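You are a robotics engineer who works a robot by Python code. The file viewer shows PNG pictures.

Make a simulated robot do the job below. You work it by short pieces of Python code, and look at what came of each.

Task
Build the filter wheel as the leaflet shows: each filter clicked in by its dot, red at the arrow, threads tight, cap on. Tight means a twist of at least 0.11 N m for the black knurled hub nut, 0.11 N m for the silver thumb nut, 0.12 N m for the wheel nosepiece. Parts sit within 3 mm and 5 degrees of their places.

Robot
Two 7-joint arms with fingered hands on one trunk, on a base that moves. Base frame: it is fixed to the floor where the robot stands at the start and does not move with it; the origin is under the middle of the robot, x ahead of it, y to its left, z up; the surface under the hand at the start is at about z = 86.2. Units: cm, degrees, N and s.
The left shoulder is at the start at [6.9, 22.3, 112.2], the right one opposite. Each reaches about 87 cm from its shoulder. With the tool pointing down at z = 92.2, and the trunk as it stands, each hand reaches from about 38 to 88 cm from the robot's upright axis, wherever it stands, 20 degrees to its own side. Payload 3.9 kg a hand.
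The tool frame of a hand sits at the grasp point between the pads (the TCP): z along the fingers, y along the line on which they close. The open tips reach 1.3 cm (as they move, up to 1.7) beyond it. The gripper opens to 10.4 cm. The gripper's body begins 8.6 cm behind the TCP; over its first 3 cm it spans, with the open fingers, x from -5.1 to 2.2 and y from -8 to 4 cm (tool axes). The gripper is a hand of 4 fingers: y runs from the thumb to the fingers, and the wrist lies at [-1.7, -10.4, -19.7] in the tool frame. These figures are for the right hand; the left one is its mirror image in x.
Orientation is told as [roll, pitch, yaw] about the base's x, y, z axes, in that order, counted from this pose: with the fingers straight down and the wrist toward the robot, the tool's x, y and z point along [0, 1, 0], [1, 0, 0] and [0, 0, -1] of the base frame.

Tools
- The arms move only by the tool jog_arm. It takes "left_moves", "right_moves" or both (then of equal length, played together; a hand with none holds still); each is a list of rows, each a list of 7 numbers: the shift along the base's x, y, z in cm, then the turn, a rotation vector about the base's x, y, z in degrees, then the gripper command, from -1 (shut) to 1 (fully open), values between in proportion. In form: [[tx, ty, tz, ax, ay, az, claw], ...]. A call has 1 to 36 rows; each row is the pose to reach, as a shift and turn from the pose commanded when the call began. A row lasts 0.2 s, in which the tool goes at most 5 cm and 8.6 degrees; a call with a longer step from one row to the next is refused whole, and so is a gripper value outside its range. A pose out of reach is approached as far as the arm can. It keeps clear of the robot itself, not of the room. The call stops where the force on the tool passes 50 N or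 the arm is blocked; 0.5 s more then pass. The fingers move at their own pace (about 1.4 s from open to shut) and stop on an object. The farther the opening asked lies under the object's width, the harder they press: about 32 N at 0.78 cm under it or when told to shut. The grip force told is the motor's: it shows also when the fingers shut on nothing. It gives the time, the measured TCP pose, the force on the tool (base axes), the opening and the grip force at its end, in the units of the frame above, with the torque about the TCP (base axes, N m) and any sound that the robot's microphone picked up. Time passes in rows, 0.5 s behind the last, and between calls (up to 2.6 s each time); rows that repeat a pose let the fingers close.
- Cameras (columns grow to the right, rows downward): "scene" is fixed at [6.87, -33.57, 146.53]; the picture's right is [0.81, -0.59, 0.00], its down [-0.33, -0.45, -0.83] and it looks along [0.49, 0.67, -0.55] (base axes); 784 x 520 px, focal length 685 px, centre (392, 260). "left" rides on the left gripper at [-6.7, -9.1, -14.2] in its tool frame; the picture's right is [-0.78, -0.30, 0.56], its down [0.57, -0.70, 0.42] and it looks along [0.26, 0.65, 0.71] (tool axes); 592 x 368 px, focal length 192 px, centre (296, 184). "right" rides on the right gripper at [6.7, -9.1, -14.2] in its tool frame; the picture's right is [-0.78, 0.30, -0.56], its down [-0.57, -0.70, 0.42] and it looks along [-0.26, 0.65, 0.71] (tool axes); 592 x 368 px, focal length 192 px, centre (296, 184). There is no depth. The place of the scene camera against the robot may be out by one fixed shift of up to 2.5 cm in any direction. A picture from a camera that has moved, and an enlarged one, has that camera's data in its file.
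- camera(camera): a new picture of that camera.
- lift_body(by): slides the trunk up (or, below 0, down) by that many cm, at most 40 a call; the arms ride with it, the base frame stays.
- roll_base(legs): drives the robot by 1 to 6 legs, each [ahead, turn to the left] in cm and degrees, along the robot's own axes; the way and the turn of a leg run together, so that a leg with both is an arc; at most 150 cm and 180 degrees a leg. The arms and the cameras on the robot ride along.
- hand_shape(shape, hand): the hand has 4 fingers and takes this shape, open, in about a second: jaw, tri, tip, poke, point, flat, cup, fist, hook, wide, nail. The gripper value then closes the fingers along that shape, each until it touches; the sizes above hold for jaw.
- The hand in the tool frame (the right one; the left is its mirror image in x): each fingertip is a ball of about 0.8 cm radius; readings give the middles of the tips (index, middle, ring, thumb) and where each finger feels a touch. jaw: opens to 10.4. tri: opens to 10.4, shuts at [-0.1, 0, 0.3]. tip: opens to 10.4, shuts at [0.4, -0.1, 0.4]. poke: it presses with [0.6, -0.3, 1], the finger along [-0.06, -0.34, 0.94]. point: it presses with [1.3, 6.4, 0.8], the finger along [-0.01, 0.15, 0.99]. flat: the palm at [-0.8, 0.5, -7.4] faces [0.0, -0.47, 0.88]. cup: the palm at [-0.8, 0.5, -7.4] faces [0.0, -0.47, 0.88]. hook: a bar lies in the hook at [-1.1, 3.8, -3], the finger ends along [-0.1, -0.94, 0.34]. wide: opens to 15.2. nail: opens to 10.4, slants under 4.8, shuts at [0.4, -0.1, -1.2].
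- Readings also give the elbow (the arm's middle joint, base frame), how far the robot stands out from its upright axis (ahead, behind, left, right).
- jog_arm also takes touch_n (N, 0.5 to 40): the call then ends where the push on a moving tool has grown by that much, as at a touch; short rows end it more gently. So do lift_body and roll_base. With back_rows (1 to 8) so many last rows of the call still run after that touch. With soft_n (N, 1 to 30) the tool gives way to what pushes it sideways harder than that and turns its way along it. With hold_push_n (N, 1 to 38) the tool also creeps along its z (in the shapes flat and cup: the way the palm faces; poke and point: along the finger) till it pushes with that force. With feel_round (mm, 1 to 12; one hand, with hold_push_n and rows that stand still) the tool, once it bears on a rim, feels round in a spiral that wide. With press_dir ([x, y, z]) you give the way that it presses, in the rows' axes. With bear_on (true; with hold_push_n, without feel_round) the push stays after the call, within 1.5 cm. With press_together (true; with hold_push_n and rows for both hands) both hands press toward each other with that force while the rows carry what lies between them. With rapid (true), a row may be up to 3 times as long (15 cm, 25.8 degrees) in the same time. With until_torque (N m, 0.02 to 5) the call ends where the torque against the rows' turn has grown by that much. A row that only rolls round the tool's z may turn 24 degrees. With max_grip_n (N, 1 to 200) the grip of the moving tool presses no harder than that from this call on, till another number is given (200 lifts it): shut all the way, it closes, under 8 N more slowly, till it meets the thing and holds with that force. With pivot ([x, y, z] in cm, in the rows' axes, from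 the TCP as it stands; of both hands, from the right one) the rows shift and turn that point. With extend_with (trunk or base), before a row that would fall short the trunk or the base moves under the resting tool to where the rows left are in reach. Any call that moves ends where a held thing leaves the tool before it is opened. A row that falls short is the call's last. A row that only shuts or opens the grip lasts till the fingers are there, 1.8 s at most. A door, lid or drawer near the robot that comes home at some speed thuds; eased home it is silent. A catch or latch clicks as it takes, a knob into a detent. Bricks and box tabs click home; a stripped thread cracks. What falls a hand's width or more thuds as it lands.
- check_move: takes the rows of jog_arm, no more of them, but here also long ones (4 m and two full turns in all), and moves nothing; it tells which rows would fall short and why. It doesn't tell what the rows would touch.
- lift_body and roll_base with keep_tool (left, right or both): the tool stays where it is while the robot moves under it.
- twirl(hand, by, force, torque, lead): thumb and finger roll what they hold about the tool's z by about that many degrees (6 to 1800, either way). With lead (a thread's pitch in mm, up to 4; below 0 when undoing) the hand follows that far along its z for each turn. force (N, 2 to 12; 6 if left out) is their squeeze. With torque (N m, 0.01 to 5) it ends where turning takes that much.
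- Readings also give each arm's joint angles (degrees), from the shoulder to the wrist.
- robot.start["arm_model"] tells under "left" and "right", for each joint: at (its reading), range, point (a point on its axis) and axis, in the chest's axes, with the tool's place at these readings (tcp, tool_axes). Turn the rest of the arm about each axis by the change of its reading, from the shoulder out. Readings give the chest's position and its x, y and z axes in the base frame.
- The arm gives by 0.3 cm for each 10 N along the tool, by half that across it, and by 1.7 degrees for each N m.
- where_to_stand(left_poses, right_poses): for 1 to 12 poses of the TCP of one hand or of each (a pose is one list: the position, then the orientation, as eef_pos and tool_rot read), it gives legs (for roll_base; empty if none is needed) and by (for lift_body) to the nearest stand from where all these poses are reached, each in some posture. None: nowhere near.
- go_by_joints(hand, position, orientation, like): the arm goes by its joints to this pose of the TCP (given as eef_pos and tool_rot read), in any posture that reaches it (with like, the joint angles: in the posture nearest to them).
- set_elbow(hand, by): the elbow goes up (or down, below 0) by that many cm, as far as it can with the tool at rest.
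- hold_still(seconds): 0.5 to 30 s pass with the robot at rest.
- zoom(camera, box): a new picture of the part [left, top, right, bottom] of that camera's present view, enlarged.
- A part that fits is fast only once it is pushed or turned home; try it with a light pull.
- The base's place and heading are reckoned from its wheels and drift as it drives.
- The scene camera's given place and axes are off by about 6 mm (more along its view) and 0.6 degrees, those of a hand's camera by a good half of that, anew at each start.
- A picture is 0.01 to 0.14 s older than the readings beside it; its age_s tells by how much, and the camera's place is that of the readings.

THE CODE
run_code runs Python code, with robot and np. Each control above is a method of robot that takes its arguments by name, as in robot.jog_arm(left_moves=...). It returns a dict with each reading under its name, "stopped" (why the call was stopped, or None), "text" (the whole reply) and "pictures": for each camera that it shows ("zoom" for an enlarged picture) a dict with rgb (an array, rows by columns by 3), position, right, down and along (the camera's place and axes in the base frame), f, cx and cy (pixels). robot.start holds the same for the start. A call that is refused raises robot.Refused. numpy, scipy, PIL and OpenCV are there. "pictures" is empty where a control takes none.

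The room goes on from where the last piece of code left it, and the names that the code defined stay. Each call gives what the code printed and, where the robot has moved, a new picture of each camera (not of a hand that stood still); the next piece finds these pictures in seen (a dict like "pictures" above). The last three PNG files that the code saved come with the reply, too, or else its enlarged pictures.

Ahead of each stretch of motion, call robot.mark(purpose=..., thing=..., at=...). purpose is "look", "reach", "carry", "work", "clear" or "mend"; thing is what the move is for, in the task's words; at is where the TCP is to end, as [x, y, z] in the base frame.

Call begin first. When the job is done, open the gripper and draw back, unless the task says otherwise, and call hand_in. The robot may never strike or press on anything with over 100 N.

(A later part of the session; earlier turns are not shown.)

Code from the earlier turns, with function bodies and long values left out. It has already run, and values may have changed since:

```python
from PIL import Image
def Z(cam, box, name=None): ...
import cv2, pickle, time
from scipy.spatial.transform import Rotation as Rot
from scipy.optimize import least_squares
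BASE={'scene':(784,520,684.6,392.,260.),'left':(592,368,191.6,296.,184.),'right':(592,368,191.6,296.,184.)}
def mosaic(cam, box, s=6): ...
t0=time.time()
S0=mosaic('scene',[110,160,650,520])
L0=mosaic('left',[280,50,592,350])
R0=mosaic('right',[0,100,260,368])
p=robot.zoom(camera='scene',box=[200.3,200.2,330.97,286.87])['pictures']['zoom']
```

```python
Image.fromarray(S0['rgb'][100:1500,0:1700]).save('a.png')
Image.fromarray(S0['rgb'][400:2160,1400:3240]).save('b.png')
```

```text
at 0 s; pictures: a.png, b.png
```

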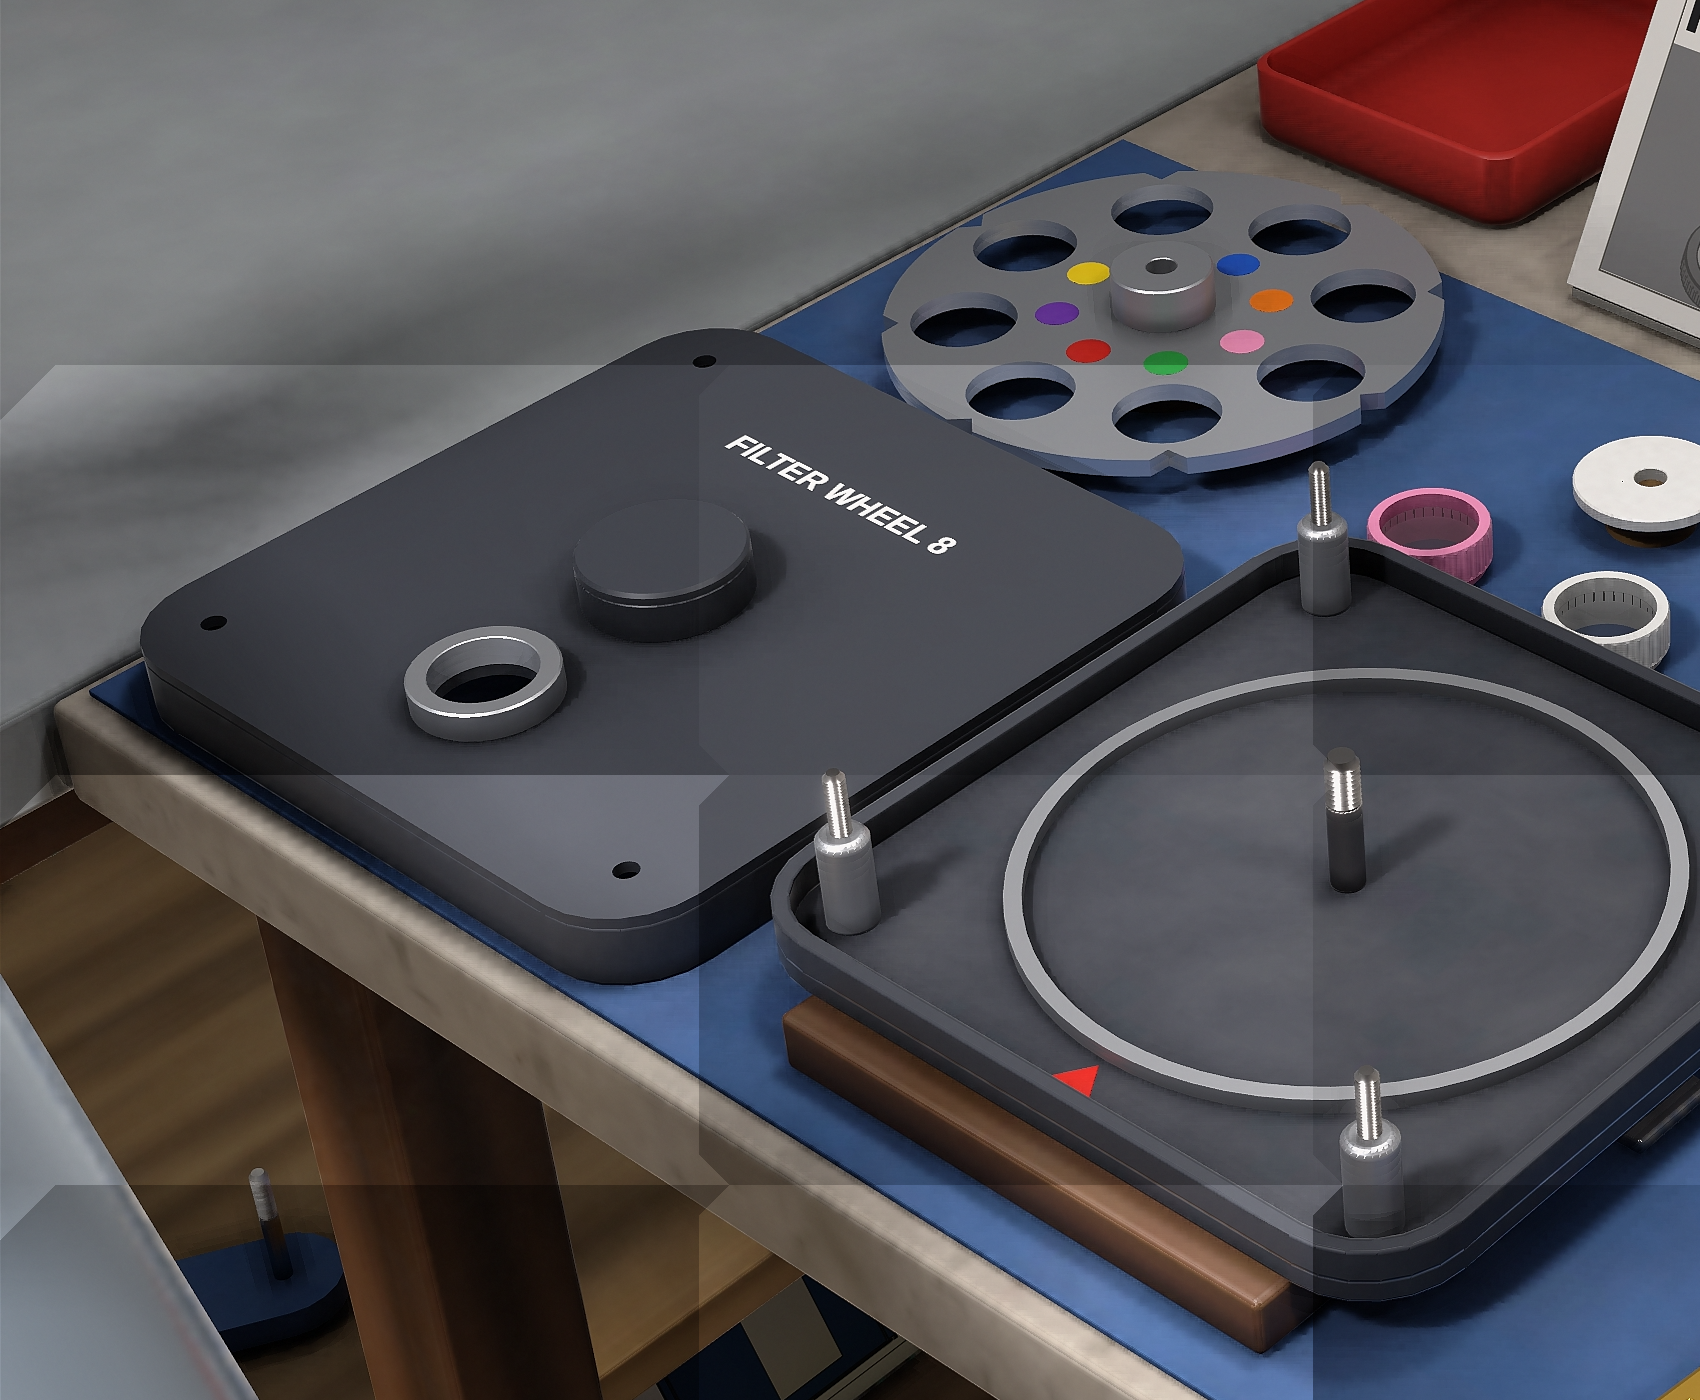

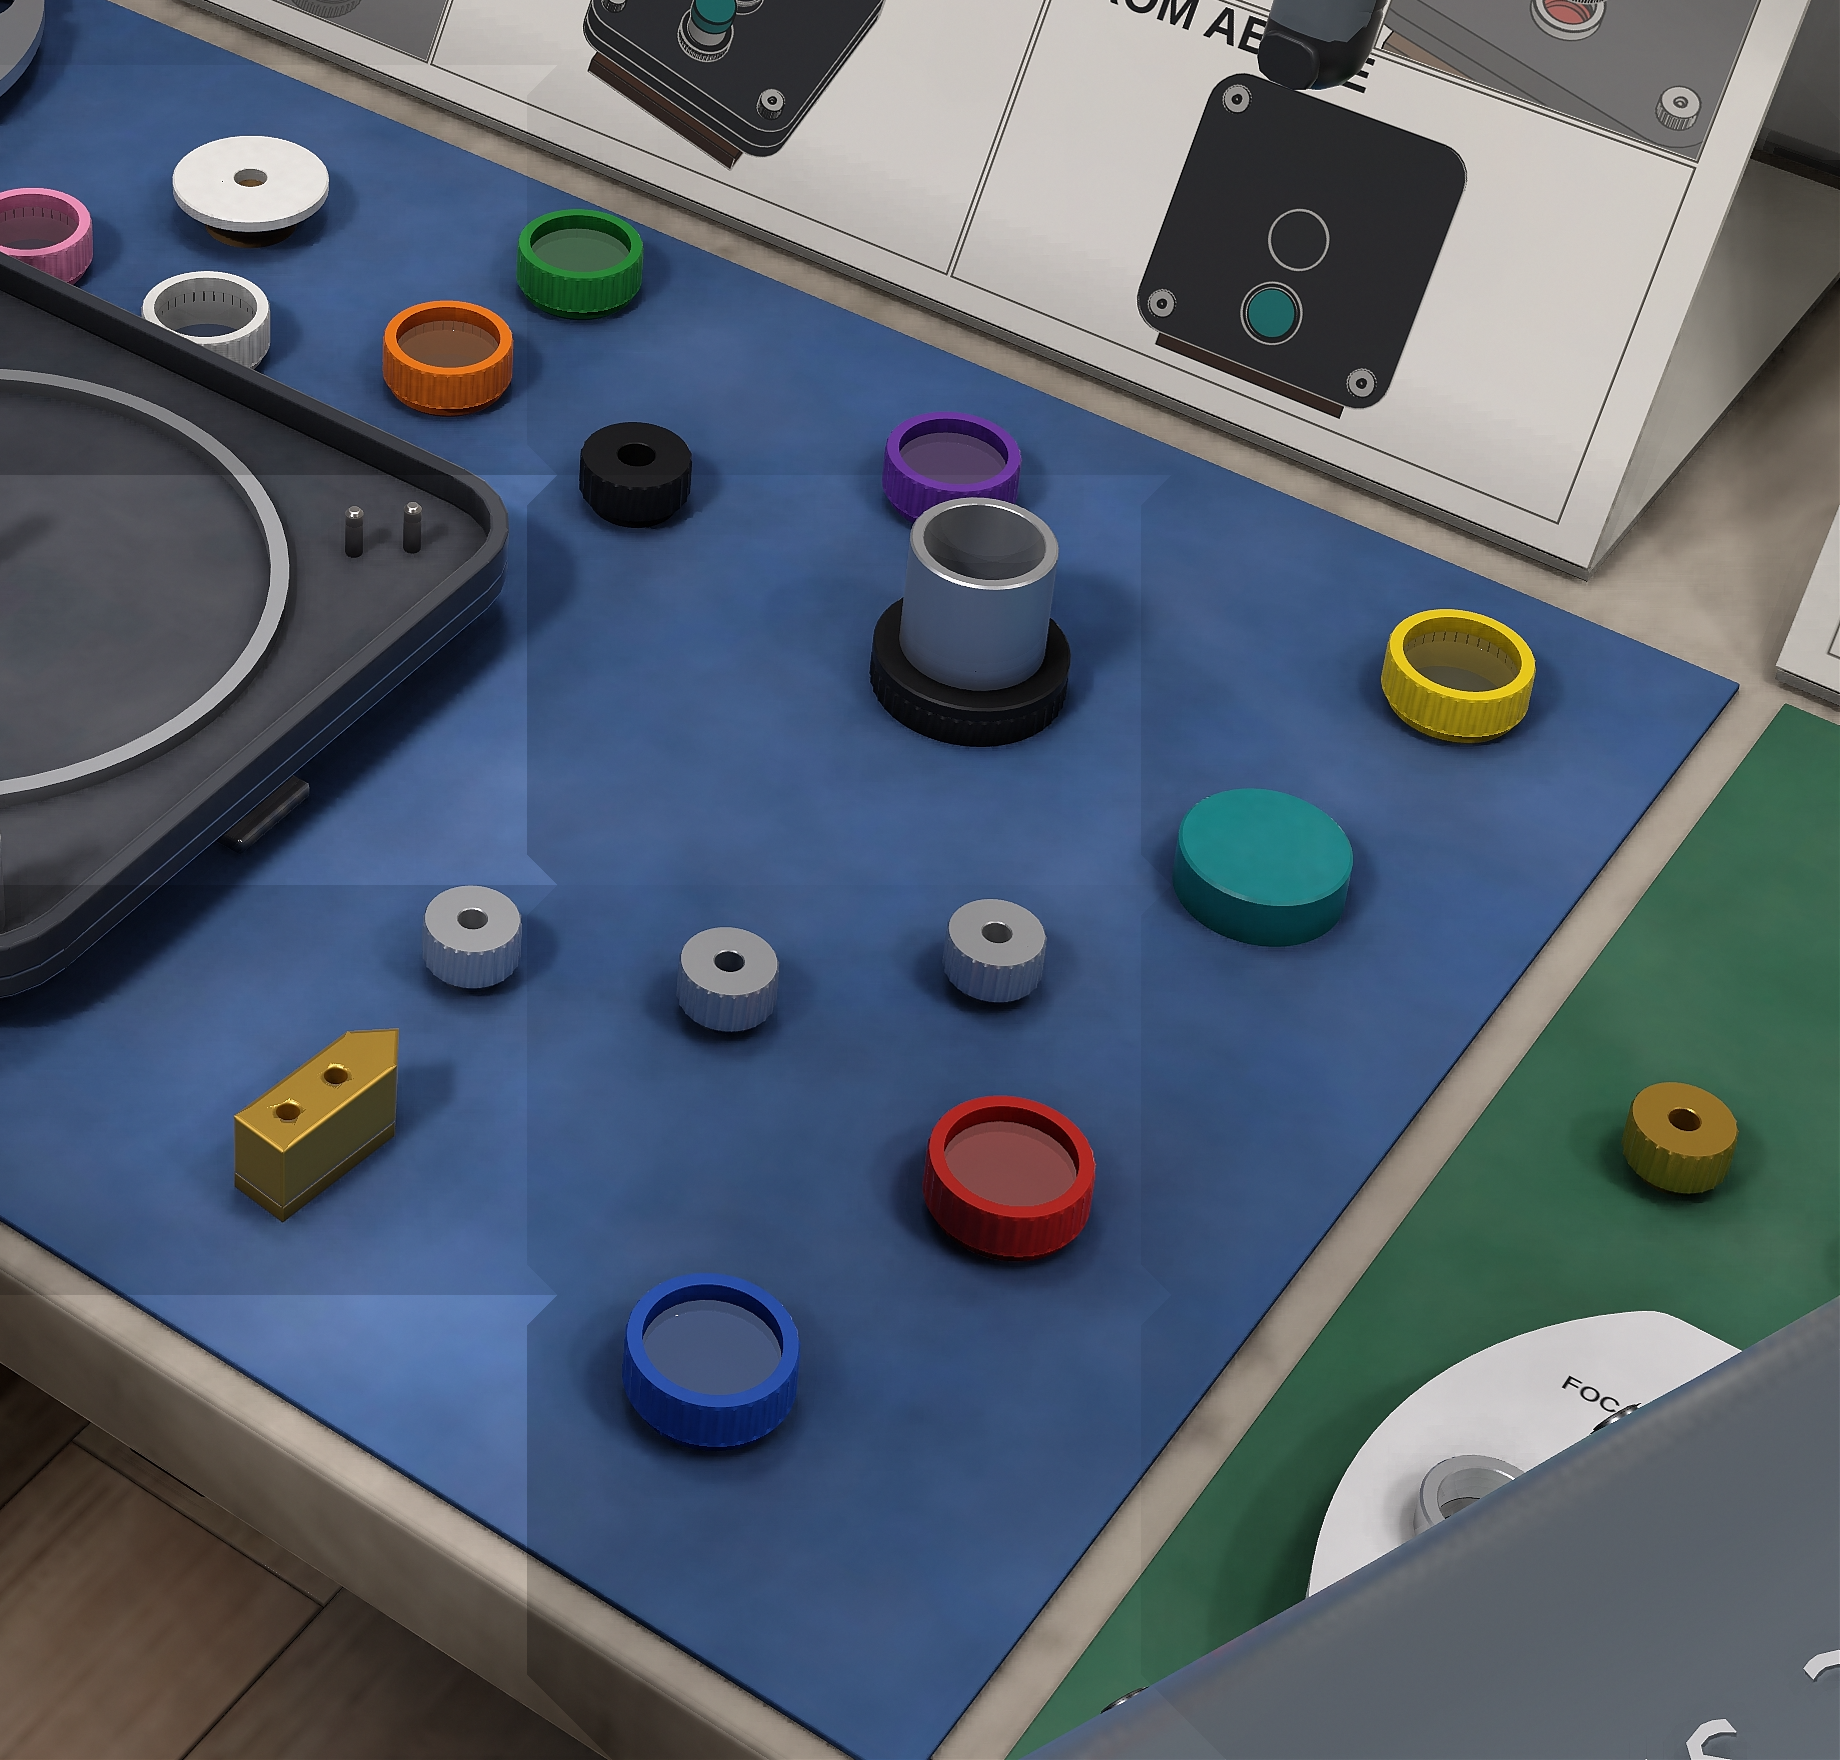

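```python
VIEWS={'S0':S0,'L0':L0,'R0':R0}
A=lambda u,v:('S0',u,v+100); B=lambda u,v:('S0',u+1400,v+400); Lp=lambda u,v:('L0',u,v); Rp=lambda u,v:('R0',u,v)
OBS={
'd_yellow':[A(1088,273),Lp(281,1021)],'d_purple':[A(1056,313),Lp(322,1037)],'d_red':[A(1088,351),Lp(366,1017)],
'd_green':[A(1165,363),Lp(385,971)],'d_pink':[A(1242,341),Lp(368,929)],'d_orange':[A(1271,300),Lp(327,916)],'d_blue':[A(1238,264),Lp(286,936)],
'whub':[A(1161,266),Lp(313,966)],'c_fl':[A(704,361),Lp(355,1259)],'c_nl':[A(213,623),Lp(675,1655)],'c_nr':[A(626,870),Lp(1041,1309)],
'arrow':[A(1098,1066),Lp(1301,954)],'post':[A(1342,756),Lp(1028,771)],
's_fl':[A(1318,466),Lp(660,813)],'s_nl':[A(833,773),Lp(1114,1103)],'s_nr':[A(1366,1071),Lp(1541,695)],
'pin1':[B(354,511),Lp(973,584),Rp(101,900)],'pin2':[B(414,507),Lp(966,556),Rp(211,861)],
'washer':[B(250,177),Lp(534,705)],'hubnut':[B(636,454),Lp(835,493),Rp(560,620)],
'n1':[B(472,918),Lp(1388,504),Rp(452,1393)],'n2':[B(729,961),Lp(1412,376),Rp(803,1277)],'n3':[B(996,932),Lp(1350,266),Rp(1064,1100)],
'det1':[B(336,1075),Lp(1650,538)],'det2':[B(288,1110),Lp(1712,558)],
'mat_fr':[B(1739,685),Lp(995,76),Rp(1498,600)],'mat_fl':[A(1123,140),Lp(115,1023)],'mat_nl':[A(90,691),Lp(688,1777)],
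'lf1':[B(1237,99),Lp(641,207),Rp(1138,211)],'lf2':[B(1161,303),Lp(707,290),Rp(1084,353)],'lf3':[B(1361,383),Lp(785,206),Rp(1250,417)],'lf4':[B(1271,313),Lp(736,236),Rp(1177,367)],
}
CAL={'scene':np.zeros(6),'left':np.zeros(6),'right':np.zeros(6)}
def campose(p,cal=None):
    c=CAL[p['cam']] if cal is None else cal
    Rm=np.array([p['right'],p['down'],p['along']]).T
    U,_,Vt=np.linalg.svd(Rm); Rm=U@Vt
    pos=np.array(p['position'])+Rm@c[:3]
    Rm=Rm@Rot.from_rotvec(np.radians(c[3:6])).as_matrix()
    if 'dv' in p and cal is None:
        pos=pos+p['dv'][:3]; Rm=Rot.from_rotvec(np.radians(p['dv'][3:])).as_matrix()@Rm
    return pos,Rm
def proj(p,X,cal=None):
    pos,Rm=campose(p,cal); q=(np.asarray(X,float)-pos)@Rm
    return np.stack([p['cx']+p['f']*q[...,0]/q[...,2],p['cy']+p['f']*q[...,1]/q[...,2]],-1)
def ray(p,u,v):
    pos,Rm=campose(p); d=Rm@np.array([(u-p['cx'])/p['f'],(v-p['cy'])/p['f'],1.]); return pos,d/np.linalg.norm(d)
def onz(p,u,v,z):
    o,d=ray(p,u,v); return o+d*(z-o[2])/d[2]
def tri(obs):
    M=np.zeros((3,3)); b=np.zeros(3)
    for p,u,v in obs:
        if isinstance(p,str): p=VIEWS[p]
        o,d=ray(p,u,v); P=np.eye(3)-np.outer(d,d); M+=P; b+=P@o
    return np.linalg.solve(M,b)
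names=list(OBS); X0=np.array([tri(OBS[n]) for n in names])
cams=['scene','left','right']
def res(x):
    cal={c:x[6*i:6*i+6] for i,c in enumerate(cams)}; X=x[18:].reshape(-1,3); r=[]
    for n,P in zip(names,X):
        for vn,u,v in OBS[n]:
            p=VIEWS[vn]; r+=list((proj(p,P,cal[p['cam']])-[u,v])/1.0)
    r+=list(cal['scene'][:3]/1.5)+list(cal['scene'][3:]/0.5)
    for c in('left','right'): r+=list(cal[c][:3]/0.25)+list(cal[c][3:]/0.3)
    I={n:i for i,n in enumerate(names)}
    for grp in (['mat_fr','mat_fl','mat_nl'],['n1','n2','n3'],['s_fl','s_nl','s_nr'],['c_fl','c_nl','c_nr']):
        z=X[[I[g] for g in grp],2]; r+=list((z-z.mean())/0.03)
    return np.array(r)
sol=least_squares(res,np.r_[np.zeros(18),X0.ravel()],loss='soft_l1')
for i,c in enumerate(cams): CAL[c]=sol.x[6*i:6*i+6]; print(c,CAL[c])
PT={n:P for n,P in zip(names,sol.x[18:].reshape(-1,3))}
for n in names: print(n,PT[n],[np.round(proj(VIEWS[vn],PT[n])-[u,v],1).tolist() for vn,u,v in OBS[n]])
```

```text
scene [ 0.394  0.656  0.735 -0.076  0.287  0.072]
left [ 0.07   0.131  0.092 -0.186 -0.244  0.004]
right [ 0.158 -0.081 -0.099  0.057  0.007  0.243]
d_yellow [52.072 54.864 87.82 ] [[0.1, -0.1], [0.1, 0.2]]
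d_purple [50.303 53.473 87.844] [[0.3, -0.2], [0.2, 0.5]]
d_red [50.05  51.296 87.801] [[-0.0, 0.0], [-0.0, -0.1]]
d_green [51.413 49.56  87.795] [[0.1, -0.1], [0.1, 0.2]]
d_pink [53.626 49.272 87.819] [[-0.0, 0.0], [-0.0, -0.0]]
d_orange [55.369 50.629 87.826] [[-0.1, 0.1], [-0.1, -0.2]]
d_blue [55.652 52.815 87.836] [[0.2, -0.1], [0.1, 0.3]]
whub [52.839 52.036 89.116] [[-0.0, 0.0], [-0.0, -0.1]]
c_fl [41.319 56.294 88.193] [[-0.0, -0.0], [0.0, -0.0]]
c_nl [26.635 52.248 88.192] [[0.1, -0.1], [0.0, 0.1]]
c_nr [30.671 37.576 88.194] [[0.2, -0.0], [0.0, 0.3]]
arrow [35.801 25.575 88.325] [[0.0, -0.0], [0.0, 0.1]]
post [43.276 27.634 91.772] [[-0.4, 0.2], [-0.2, -0.7]]
s_fl [48.574 36.987 92.269] [[-0.0, -0.4], [0.3, -0.1]]
s_nl [33.917 32.954 92.281] [[-0.1, 0.0], [-0.0, -0.1]]
s_nr [37.926 18.271 92.295] [[0.2, 0.2], [-0.1, 0.3]]
pin1 [51.091 23.178 89.456] [[0.1, 0.3], [-0.1, -0.3], [-0.1, -0.1]]
pin2 [52.231 22.546 89.452] [[-1.6, -0.3], [-0.5, -0.4], [0.5, 0.4]]
washer [58.684 37.568 87.694] [[0.2, -0.1], [0.2, 0.3]]
hubnut [59.024 22.781 87.703] [[-0.1, 0.3], [0.3, -0.2], [-0.1, -0.5]]
n1 [46.38  13.    87.701] [[0.2, 0.1], [-0.3, -0.0], [-0.1, 0.2]]
n2 [49.738  9.03  87.698] [[0.1, -0.2], [0.4, 0.4], [0.0, -0.2]]
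n3 [54.593  6.467 87.703] [[0.3, -0.2], [0.1, 0.6], [-0.0, 0.1]]
det1 [41.287 10.794 88.201] [[0.0, -0.0], [0.0, 0.0]]
det2 [39.991 10.584 88.234] [[-0.1, 0.1], [-0.1, -0.2]]
mat_fr [74.512  3.318 86.256] [[-0.1, 0.1], [-0.4, -0.5], [-0.0, 0.2]]
mat_fl [57.971 63.463 86.262] [[-0.3, 0.4], [-0.5, -0.6]]
mat_nl [23.872 54.116 86.258] [[-0.1, -0.0], [0.0, -0.1]]
lf1 [75.129 19.885 92.917] [[0.1, -0.2], [0.5, 0.5], [0.1, -0.2]]
lf2 [72.537 19.167 88.411] [[0.1, 0.1], [0.1, -0.2], [-0.2, -0.2]]
lf3 [73.937 14.105 88.403] [[-0.0, 0.1], [-0.4, -0.4], [-0.2, 0.2]]
lf4 [73.626 16.746 89.046] [[-0.0, -0.0], [0.2, 0.2], [0.1, -0.1]]
at 0 s; pictures: none, as the robot has not moved
```

```python
from scipy.ndimage import map_coordinates, gaussian_filter
def prep(p):
    if 'g' not in p:
        p['g']=[gaussian_filter(p['rgb'][...,k].astype(np.float32),1.0) for k in range(3)]
    return p['g']
def circ(c,r,th,n=None):
    c=np.asarray(c,float)
    if n is None: return c+r*np.stack([np.cos(th),np.sin(th),0*th],-1)
    n=np.asarray(n,float); n=n/np.linalg.norm(n); e1=np.array([1.,0,0])-n[0]*n; e1/=np.linalg.norm(e1); e2=np.cross(n,e1)
    return c+r*(np.cos(th)[:,None]*e1+np.sin(th)[:,None]*e2)
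def edges(p,c,r,win,th,n=None,minmag=3):
    g=prep(p); uv=proj(p,circ(c,r,th,n)); t=proj(p,circ(c,r,th+1e-3,n))-uv; t/=np.linalg.norm(t,axis=1)[:,None]
    nn=np.stack([t[:,1],-t[:,0]],1); s=np.arange(-win,win+.01,0.5)
    P=uv[:,None,:]+s[None,:,None]*nn[:,None,:]-0.5
    H,W=g[0].shape
    prof=np.stack([map_coordinates(ch,[P[...,1],P[...,0]],order=1,mode='nearest') for ch in g],-1)
    mag=np.linalg.norm(np.gradient(prof,axis=1),axis=2)*2
    k=np.argmax(mag*np.exp(-0.5*(s/(win*1.2))**2),1); ok=(k>0)&(k<len(s)-1)&(uv[:,0]>3)&(uv[:,0]<W-3)&(uv[:,1]>3)&(uv[:,1]<H-3)
    k=np.clip(k,1,len(s)-2); i=np.arange(len(th)); a,b,cc=mag[i,k-1],mag[i,k],mag[i,k+1]
    off=s[k]+0.5*np.clip(0.5*(a-cc)/(a-2*b+cc-1e-9),-1,1); ok&=b>minmag
    return th[ok],(uv+off[:,None]*nn)[ok],nn[ok]
def fitc(views,c,r,fixz=False,fixr=False,wins=(6,4,2.5),arcs=None,n=None,verbose=False):
    x=np.r_[c,r].astype(float); free=[0,1]+([] if fixz else [2])+([] if fixr else [3])
    for w in wins:
        E=[]
        for j,p in enumerate(views):
            th=np.radians(np.arange(0,360,3.)) if (arcs is None or arcs[j] is None) else np.radians(np.concatenate([np.arange(a,b,2.) for a,b in arcs[j]]))
            E.append(edges(p,x[:3],x[3],w,th,n))
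        def f(y):
            z=x.copy(); z[free]=y
            return np.concatenate([np.sum((proj(p,circ(z[:3],z[3],e[0],n))-e[1])*e[2],1) for p,e in zip(views,E)])
        s=least_squares(f,x[free],loss='cauchy',f_scale=0.6); x[free]=s.x
    rr=f(s.x)
    return x,(float(np.round(np.median(abs(rr)),2)),int((abs(rr)<1).sum()),len(rr))
def crop(p,X,half=1.0,scale=1,circles=(),pts=(),size=None):
    # crop round the 3D point X, half-size in cm, with overlays
    pos,_=campose(p); uv=proj(p,X); d=(np.asarray(X)-pos)@campose(p)[1][:,2]; h=half*p['f']/d
    size=size or int(2*h*scale); k=size/(2*h)
    M=np.array([[k,0,-(uv[0]-h)*k+0.5*k-0.5],[0,k,-(uv[1]-h)*k+0.5*k-0.5]])
    im=cv2.warpAffine(p['rgb'],M,(size,size),flags=cv2.INTER_CUBIC).copy()
    T=lambda q:((proj(p,q)-(uv-h))*k-0.5)
    for cc in circles:
        c,r=cc[0],cc[1]; col=cc[2] if len(cc)>2 else (255,255,0)
        q=T(circ(c,r,np.radians(np.arange(0,360,7.5)),cc[3] if len(cc)>3 else None))
        for a in q: cv2.circle(im,(int(a[0]*16),int(a[1]*16)),12,col,-1,cv2.LINE_AA,4)
    for q in pts:
        a=T(np.asarray(q,float)); cv2.drawMarker(im,(int(round(a[0])),int(round(a[1]))),(0,255,255),cv2.MARKER_CROSS,9,1)
    return im
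def sheet(ims,cols,name='a.png'):
    h=max(i.shape[0] for i in ims); w=max(i.shape[1] for i in ims); rows=(len(ims)+cols-1)//cols
    out=np.zeros((rows*h,cols*w,3),np.uint8)
    for k,i in enumerate(ims): out[k//cols*h:k//cols*h+i.shape[0],k%cols*w:k%cols*w+i.shape[1]]=i
    Image.fromarray(out).save(name)
G={'pink':[A(1429,523),Lp(574,816)],'white':[A(1606,608),Lp(674,716)],'orange':[B(448,340),Lp(711,595),Rp(238,491)],'green':[B(580,245),Lp(617,547),Rp(423,321)],
'purple':[B(953,450),Lp(832,364),Rp(922,540)],'yellow':[B(1462,654),Lp(1024,146),Rp(1354,657)],'red':[B(1012,1156),Lp(1617,223),Rp(1120,1353)],
'cap':[B(1266,847),Lp(1222,186),Rp(1255,896)],'nose':[B(984,542),Lp(1022,280),Rp(986,730)]}
ims=[]
for n,o in G.items():
    c=tri(o); vs=[VIEWS[a[0]] for a in o]
    r0={'cap':1.65,'nose':1.4}.get(n,1.4)
    x,q=fitc(vs,c,r0); xi,qi=fitc(vs,x[:3],x[3]-0.27,wins=(4,3,2))
    print(n,c,'outer',x,q,'inner',xi,qi); PT[n]=x[:3]
    ims.append(crop(S0,x[:3],2.5,size=330,circles=[(x[:3],x[3]),(xi[:3],xi[3])]))
c=onz(S0,712+1400,1340+400,PT['red'][2]); x,q=fitc([S0],c,1.4,fixz=True); print('blue',x,q); PT['blue']=x[:3]
ims.append(crop(S0,x[:3],2.5,size=330,circles=[(x[:3],x[3])]))
for n,r0,vs in (('washer',1.8,[S0,L0]),('hubnut',1.1,[S0,L0,R0]),('n1',.9,[S0,L0,R0]),('n2',.9,[S0,L0,R0]),('n3',.9,[S0,L0,R0]),('whub',1.25,[S0,L0])):
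    x,q=fitc(vs,PT[n],r0); xi,qi=fitc(vs,PT[n],0.35,wins=(5,3,2)); print(n,x,q,xi,qi)
    ims.append(crop(S0,x[:3],2.5,size=330,circles=[(x[:3],x[3]),(xi[:3],xi[3])]))
sheet(ims,4)
```

```text
pink [52.948 39.2   87.643] outer [52.922 39.365 87.652  1.397] (0.55, 144, 220) inner [53.005 39.216 87.689  1.252] (0.16, 240, 240)
white [54.367 33.522 87.655] outer [54.421 33.544 87.69   1.252] (0.19, 240, 240) inner [54.519 33.616 87.661  0.98 ] (0.8, 40, 69)
orange [58.366 29.038 87.621] outer [58.261 29.05  87.668  1.402] (0.88, 159, 282) inner [58.418 29.033 87.684  1.257] (0.29, 354, 360)
green [63.523 30.25  87.626] outer [63.465 30.341 87.617  1.398] (0.78, 187, 310) inner [63.475 30.28  87.64   1.16 ] (0.85, 144, 254)
purple [65.011 18.533 87.651] outer [64.999 18.631 87.615  1.396] (0.73, 187, 315) inner [65.064 18.502 87.692  1.259] (0.2, 354, 360)
yellow [68.855  6.679 87.568] outer [68.829  6.76  87.603  1.399] (0.54, 189, 291) inner [68.873  6.648 87.695  1.258] (0.21, 350, 360)
red [50.564  2.01  87.656] outer [50.498  2.114 87.677  1.398] (0.6, 168, 262) inner [50.576  1.988 87.698  1.259] (0.21, 351, 358)
cap [61.011  5.156 87.392] outer [61.065  5.168 87.426  1.762] (0.39, 308, 360) inner [61.072  5.164 87.499  1.701] (0.3, 316, 347)
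nose [60.724 13.459 90.246] outer [60.752 13.437 90.275  1.305] (0.32, 345, 360) inner [60.678 13.404 90.462  1.133] (0.45, 89, 128)
blue [43.022  1.958 87.677  1.396] (0.52, 51, 73)
washer [58.7   37.579 87.627  2.004] (0.2, 239, 240) [58.702 37.582 87.65   0.421] (0.18, 240, 240)
hubnut [59.043 22.786 87.679  1.257] (0.35, 308, 354) [59.038 22.776 87.671  0.445] (0.31, 353, 360)
n1 [46.38  12.992 87.696  0.954] (0.16, 358, 358) [46.379 12.991 87.687  0.303] (0.34, 320, 360)
n2 [49.736  9.028 87.699  0.956] (0.17, 360, 360) [49.737  9.022 87.682  0.298] (0.35, 349, 360)
n3 [54.595  6.456 87.698  0.956] (0.18, 359, 359) [54.598  6.451 87.679  0.298] (0.3, 360, 360)
whub [52.828 52.046 89.06   1.388] (0.46, 205, 239) [52.855 52.065 89.068  0.413] (0.2, 236, 240)
at 0 s; pictures: a.png
```

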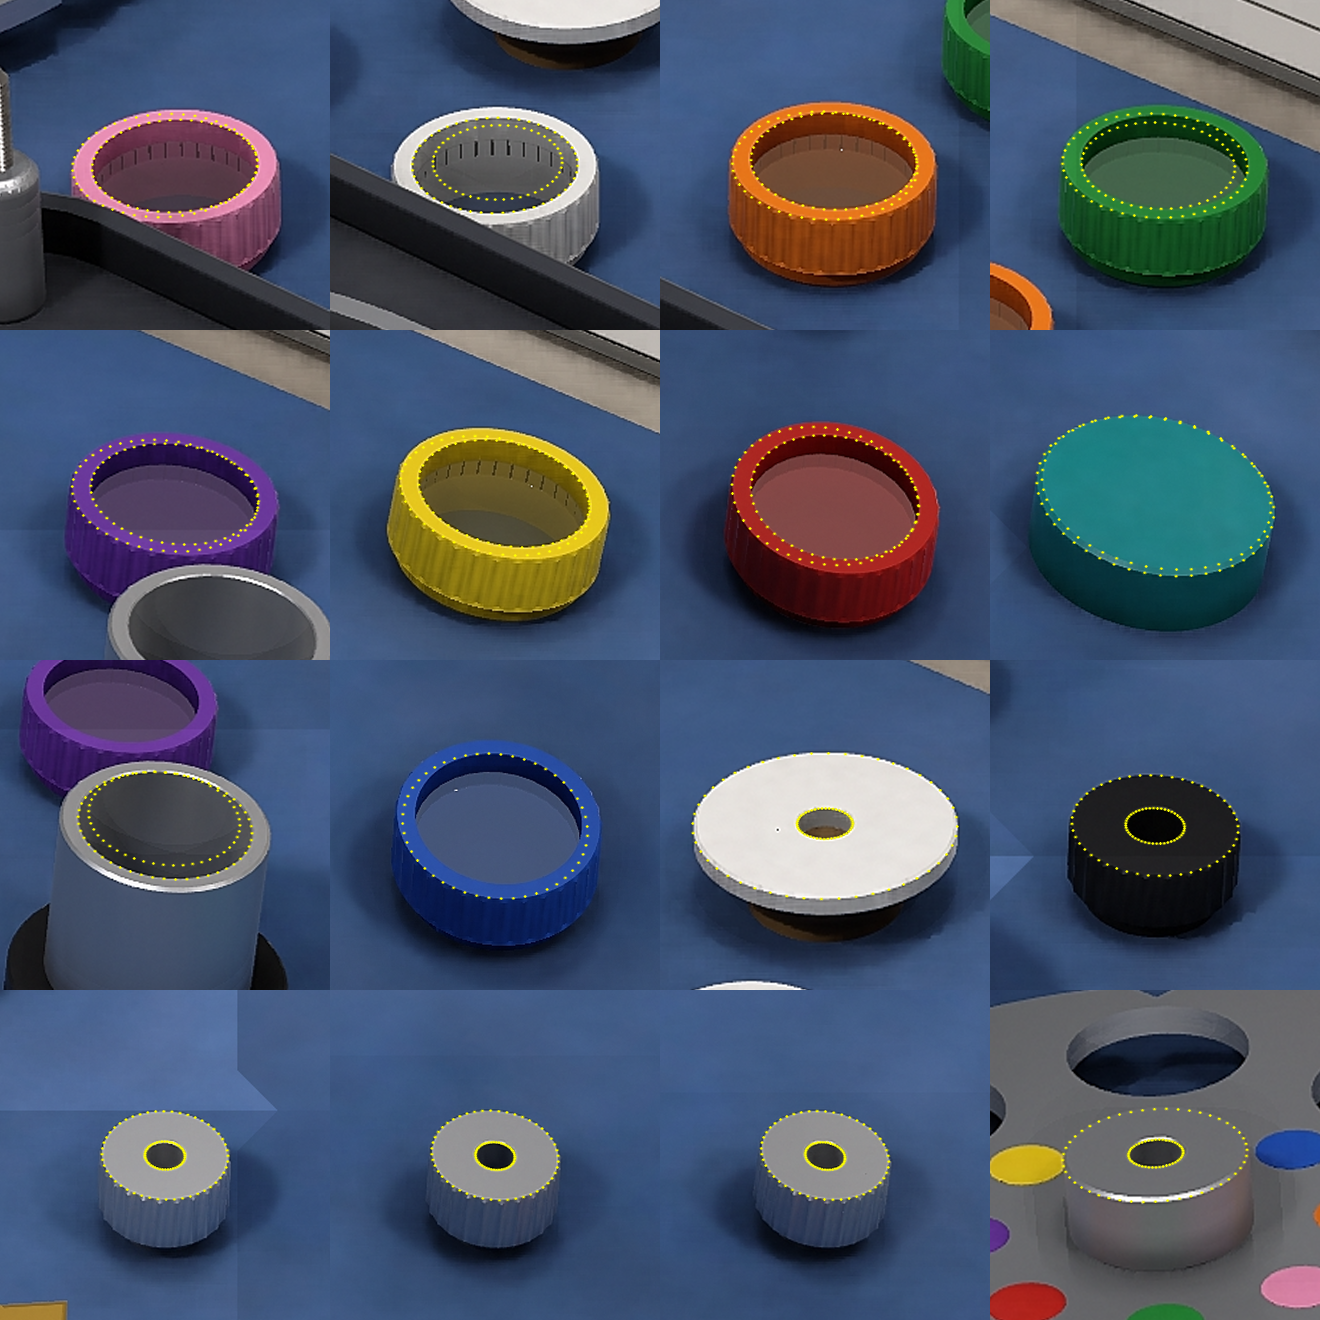

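```python
ims=[]
for n in ['pink','white','orange','green','purple','yellow','red','blue']:
    vs=[VIEWS[a[0]] for a in G[n]] if n in G else [S0]
    c=(tri(G[n]) if n in G else onz(S0,712+1400,1340+400,87.69))
    xi,qi=fitc(vs,c,1.257,fixz=(n=='blue'),wins=(4,3,2)); x,q=fitc(vs,xi[:3],1.55,wins=(3,2),fixz=(n=='blue')); PT[n]=xi[:3]
    print(n,xi,qi,x,q)
# wheel
wc=np.array([52.85,52.06,87.82])
x,q=fitc([S0,L0],wc,7.45,wins=(10,6,3)); print('wheel',x,q); WR=x
for n in ['red','green','pink','orange','blue','yellow','purple']:
    d=PT['d_'+n]-wc; a=np.arctan2(d[1],d[0]); 
    xh,qh=fitc([S0,L0],wc+5.15*np.array([np.cos(a),np.sin(a),0]),1.37,wins=(10,6,3,2)); e=xh[:2]-x[:2]
    print(n,np.degrees(a).round(1),np.linalg.norm(d).round(2),xh,qh,np.linalg.norm(e).round(3),np.degrees(np.arctan2(e[1],e[0])).round(2))
for r0 in (6.6,7.0):
    x,q=fitc([S0,L0],[43.26,27.63,88.6],r0,wins=(15,8,4,2)); print('ring',x,q)
k=tri([A(662,548),Lp(641,1277)]); x,q=fitc([S0,L0],k,2.0,wins=(10,6,3)); print('knob',k,x,q); PT['knob']=x[:3]
k=tri([A(484,671),Lp(787,1420)]); x,q=fitc([S0,L0],k,1.75,wins=(10,6,3)); print('port',k,x,q); PT['port']=x[:3]
x,q=fitc([S0,L0],k,1.3,wins=(10,6,3)); print('port in',x,q)
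for n in ('c_fl','c_nl','c_nr'):
    x,q=fitc([S0,L0],PT[n],.27,wins=(4,3,2)); print(n,x,q)
def ladder(p,c,r,zs,half=2.5,size=600):
    cols=[(255,255,0),(255,0,255),(0,255,255),(255,80,0),(0,255,0),(255,255,255)]
    return crop(p,[c[0],c[1],np.mean(zs)],half,size=size,circles=[([c[0],c[1],z],(r[i] if hasattr(r,'__len__') else r),cols[i%6]) for i,z in enumerate(zs)])
ims=[ladder(S0,PT['orange'],[1.55,1.55,1.35],[87.69,86.66,86.26]),ladder(S0,PT['washer'],[2,2,1.2],[87.63,87.3,86.26]),
ladder(S0,PT['hubnut'],[1.25,1.25,1.0],[87.68,86.66,86.26]),ladder(S0,PT['post'],[.38,.38,.38,.38],[91.77,90.5,88.6,88.0],3),
ladder(S0,PT['s_nl'],[.25,.55,.55],[92.28,90.6,88.0],3),ladder(S0,PT['nose'],[1.55,1.55,2.1,2.1],[90.27,87.6,87.6,86.8],3.2)]
sheet(ims,3)
```

```text
pink [53.005 39.216 87.689  1.252] (0.16, 240, 240) [53.003 39.214 87.69   1.543] (0.19, 232, 238)
white [54.421 33.544 87.69   1.252] (0.19, 240, 240) [54.415 33.542 87.688  1.545] (0.18, 221, 223)
orange [58.418 29.033 87.684  1.257] (0.29, 357, 360) [58.418 29.034 87.687  1.538] (0.29, 351, 360)
green [63.568 30.23  87.685  1.258] (0.34, 351, 360) [63.573 30.235 87.679  1.536] (0.38, 351, 360)
purple [65.064 18.502 87.692  1.259] (0.2, 355, 360) [65.069 18.5   87.69   1.537] (0.21, 353, 360)
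yellow [68.873  6.648 87.695  1.258] (0.21, 356, 360) [68.877  6.649 87.692  1.54 ] (0.28, 343, 360)
red [50.577  1.988 87.698  1.259] (0.19, 355, 360) [50.576  1.984 87.702  1.538] (0.22, 358, 360)
blue [43.145  2.019 87.69   1.26 ] (0.06, 120, 120) [43.148  2.018 87.69   1.533] (0.09, 119, 120)
wheel [52.849 52.063 87.793  7.609] (0.3, 211, 235)
red -164.7 2.9 [47.647 50.641 87.783  1.43 ] (0.24, 233, 239) 5.394 -164.71
green -119.9 2.88 [50.187 47.375 87.786  1.431] (0.24, 240, 240) 5.392 -119.59
pink -74.5 2.89 [54.292 46.858 87.788  1.432] (0.22, 240, 240) 5.402 -74.51
orange -29.6 2.9 [57.56  49.397 87.787  1.432] (0.23, 240, 240) 5.413 -29.51
blue 15.1 2.9 [58.072 53.501 87.787  1.431] (0.24, 239, 239) 5.417 15.39
yellow 105.5 2.91 [51.429 57.286 87.783  1.431] (0.21, 221, 221) 5.412 105.22
purple 151.0 2.91 [48.161 54.748 87.782  1.43 ] (0.21, 225, 227) 5.402 150.2
ring [43.266 27.632 88.664  7.095] (0.21, 239, 239)
ring [43.266 27.632 88.664  7.095] (0.21, 239, 239)
knob [35.956 46.881 89.544] [35.995 46.921 89.594  2.023] (0.13, 196, 206)
port [30.758 45.458 88.965] [30.776 45.492 88.938  1.785] (0.46, 223, 240)
port in [30.783 45.492 88.963  1.299] (0.2, 240, 240)
c_fl [41.322 56.273 88.185  0.295] (0.31, 240, 240)
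c_nl [26.64  52.245 88.187  0.295] (0.19, 239, 240)
c_nr [30.669 37.562 88.198  0.297] (0.22, 240, 240)
at 0 s; pictures: a.png
```

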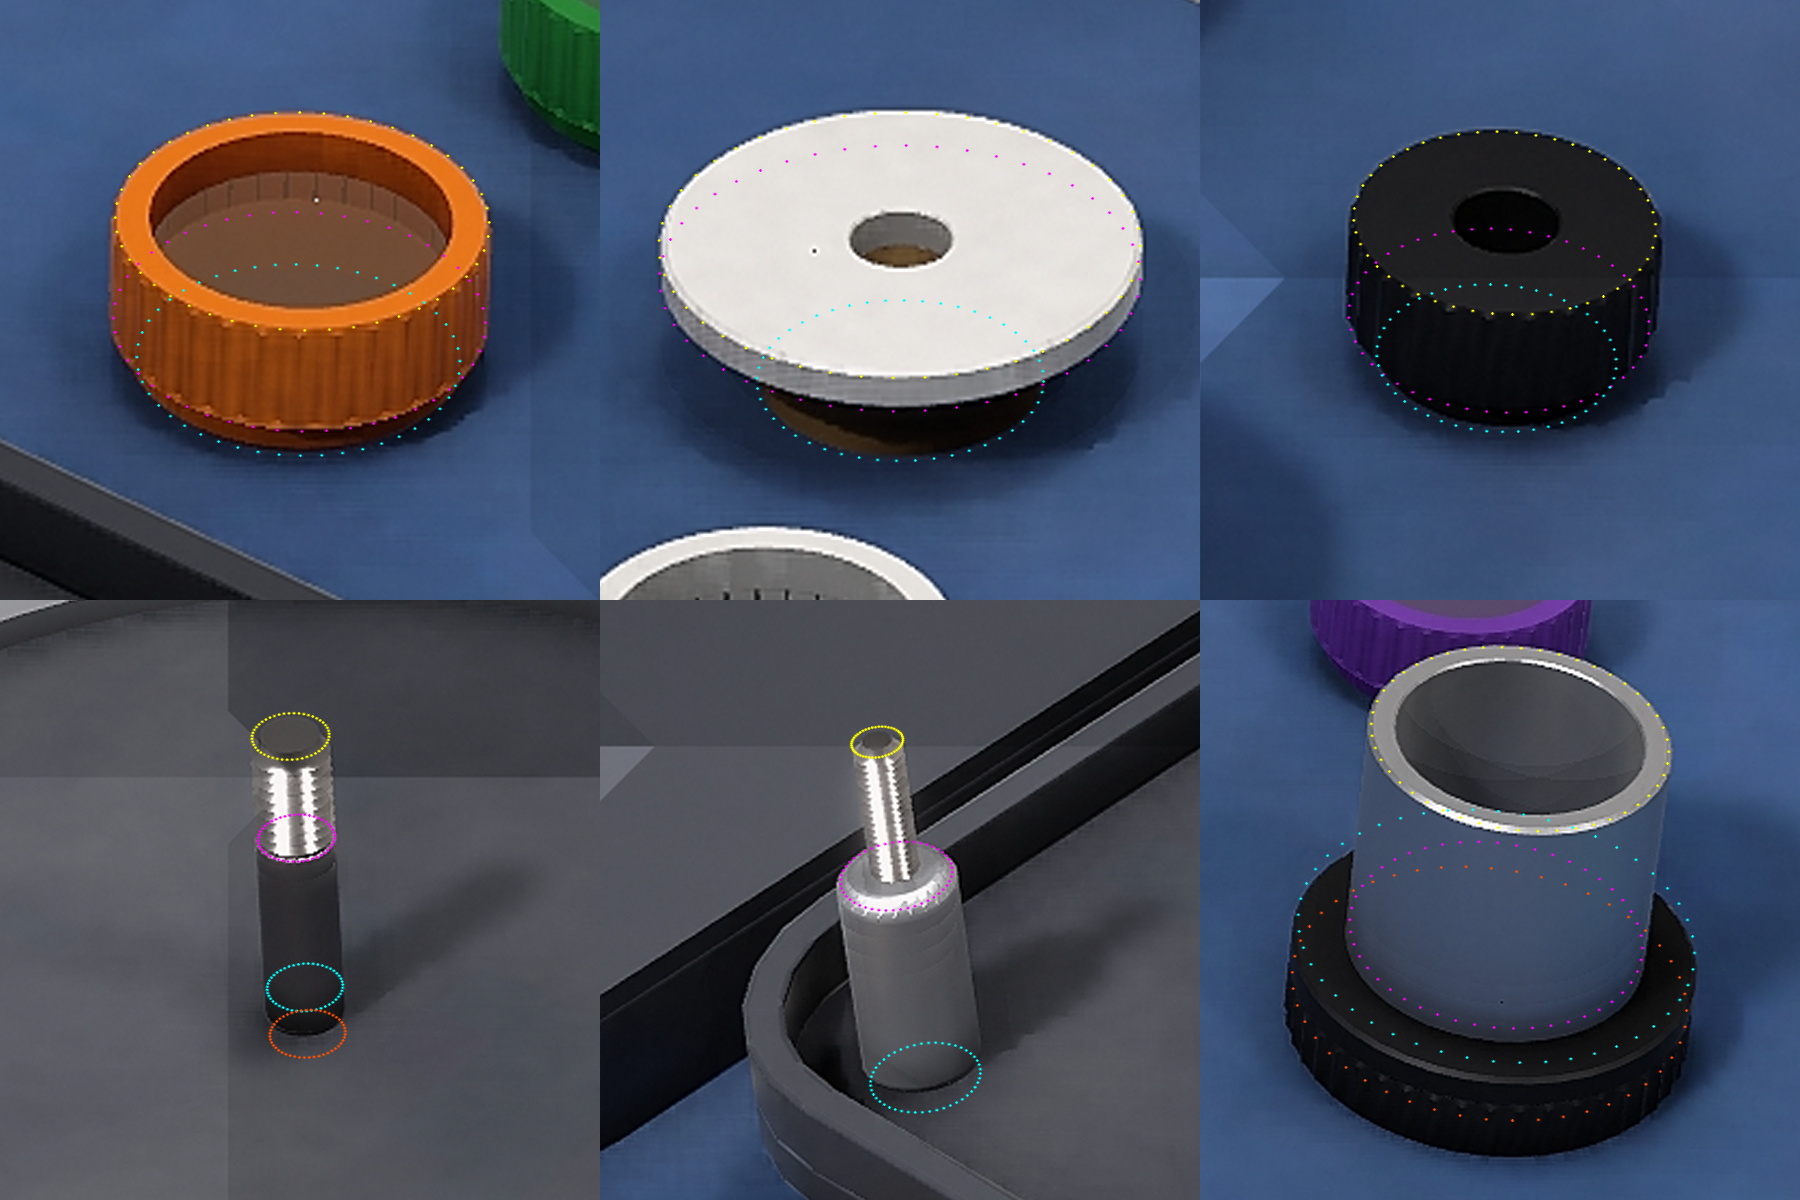

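```python
Hs=mosaic('scene',[540,120,700,250]); Image.fromarray(Hs['rgb']).save('a.png')
Hl=mosaic('left',[200,110,360,320],s=4); Image.fromarray(Hl['rgb']).save('b.png')
print('leaflet corners',tri([B(1588,570),Lp(902,135),Rp(1405,528)]),tri([A(1568,285),Lp(308,778)]))
print('det', tri([B(399,1029),Lp(1577,513)]),tri([B(350,1032),Lp(1628,508)]),tri([B(396,1068),Lp(1593,555)]),tri([B(235,1116),Lp(1772,554)]),tri([B(285,1150),Lp(1729,586)]))
for yaw in (-80,-60,-40,-20,0,20,40,60):
    out=[]
    for n,P in (('washer',[58.7,37.6,88]),('post',[43.3,27.6,89]),('wheel',[52.8,52,89]),('cover',[36,47,89]),('det',[41,10.7,88]),('blue',[43,2,88]),('yellow',[68.9,6.6,88]),('nr',[38,18.3,92]),('nl',[33.9,33,92]),('pin',[51.4,23,90])):
        r=robot.where_to_stand(left_poses=[P+[0,0,yaw]])
        out.append((n,r.get('legs'),r.get('by')))
    print(yaw,[o for o in out if o[1] or o[2] or o[1] is None])
print(r['text'])
```

```text
leaflet corners [74.728  7.702 86.584] [63.568 48.249 86.552]
det [42.964 11.034 88.207] [41.891 10.925 89.015] [42.448 11.024 87.135] [38.902 10.458 89.026] [39.565 10.421 87.397]
-80 [('washer', [[7.5, 0.0]], 0.0), ('wheel', [[0.0, 45.0], [10.61, 0.0], [0.0, -45.0]], 0.0), ('yellow', [[15.0, 0.0]], 0.0)]
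-60 [('washer', [[0.0, -90.0], [-7.5, 0.0], [0.0, 90.0]], 0.0), ('wheel', [[0.0, 45.0], [10.61, 0.0], [0.0, -45.0]], 0.0), ('yellow', [[7.5, 0.0]], 0.0)]
-40 [('wheel', [[7.5, 0.0]], 0.0), ('yellow', [[7.5, 0.0]], 0.0)]
-20 [('yellow', [[7.5, 0.0]], 0.0)]
0 [('yellow', [[7.5, 0.0]], 0.0)]
20 [('yellow', [[7.5, 0.0]], 0.0), ('nl', [], 10.0)]
40 [('det', [], -10.0), ('yellow', [[0.0, -15.0]], 0.0), ('nr', [], -10.0), ('nl', [], -10.0)]
60 [('yellow', [[15.0, 0.0]], 0.0)]
legs: []
by: 0.0
at 0 s; pictures: scene, a.png, b.png
```

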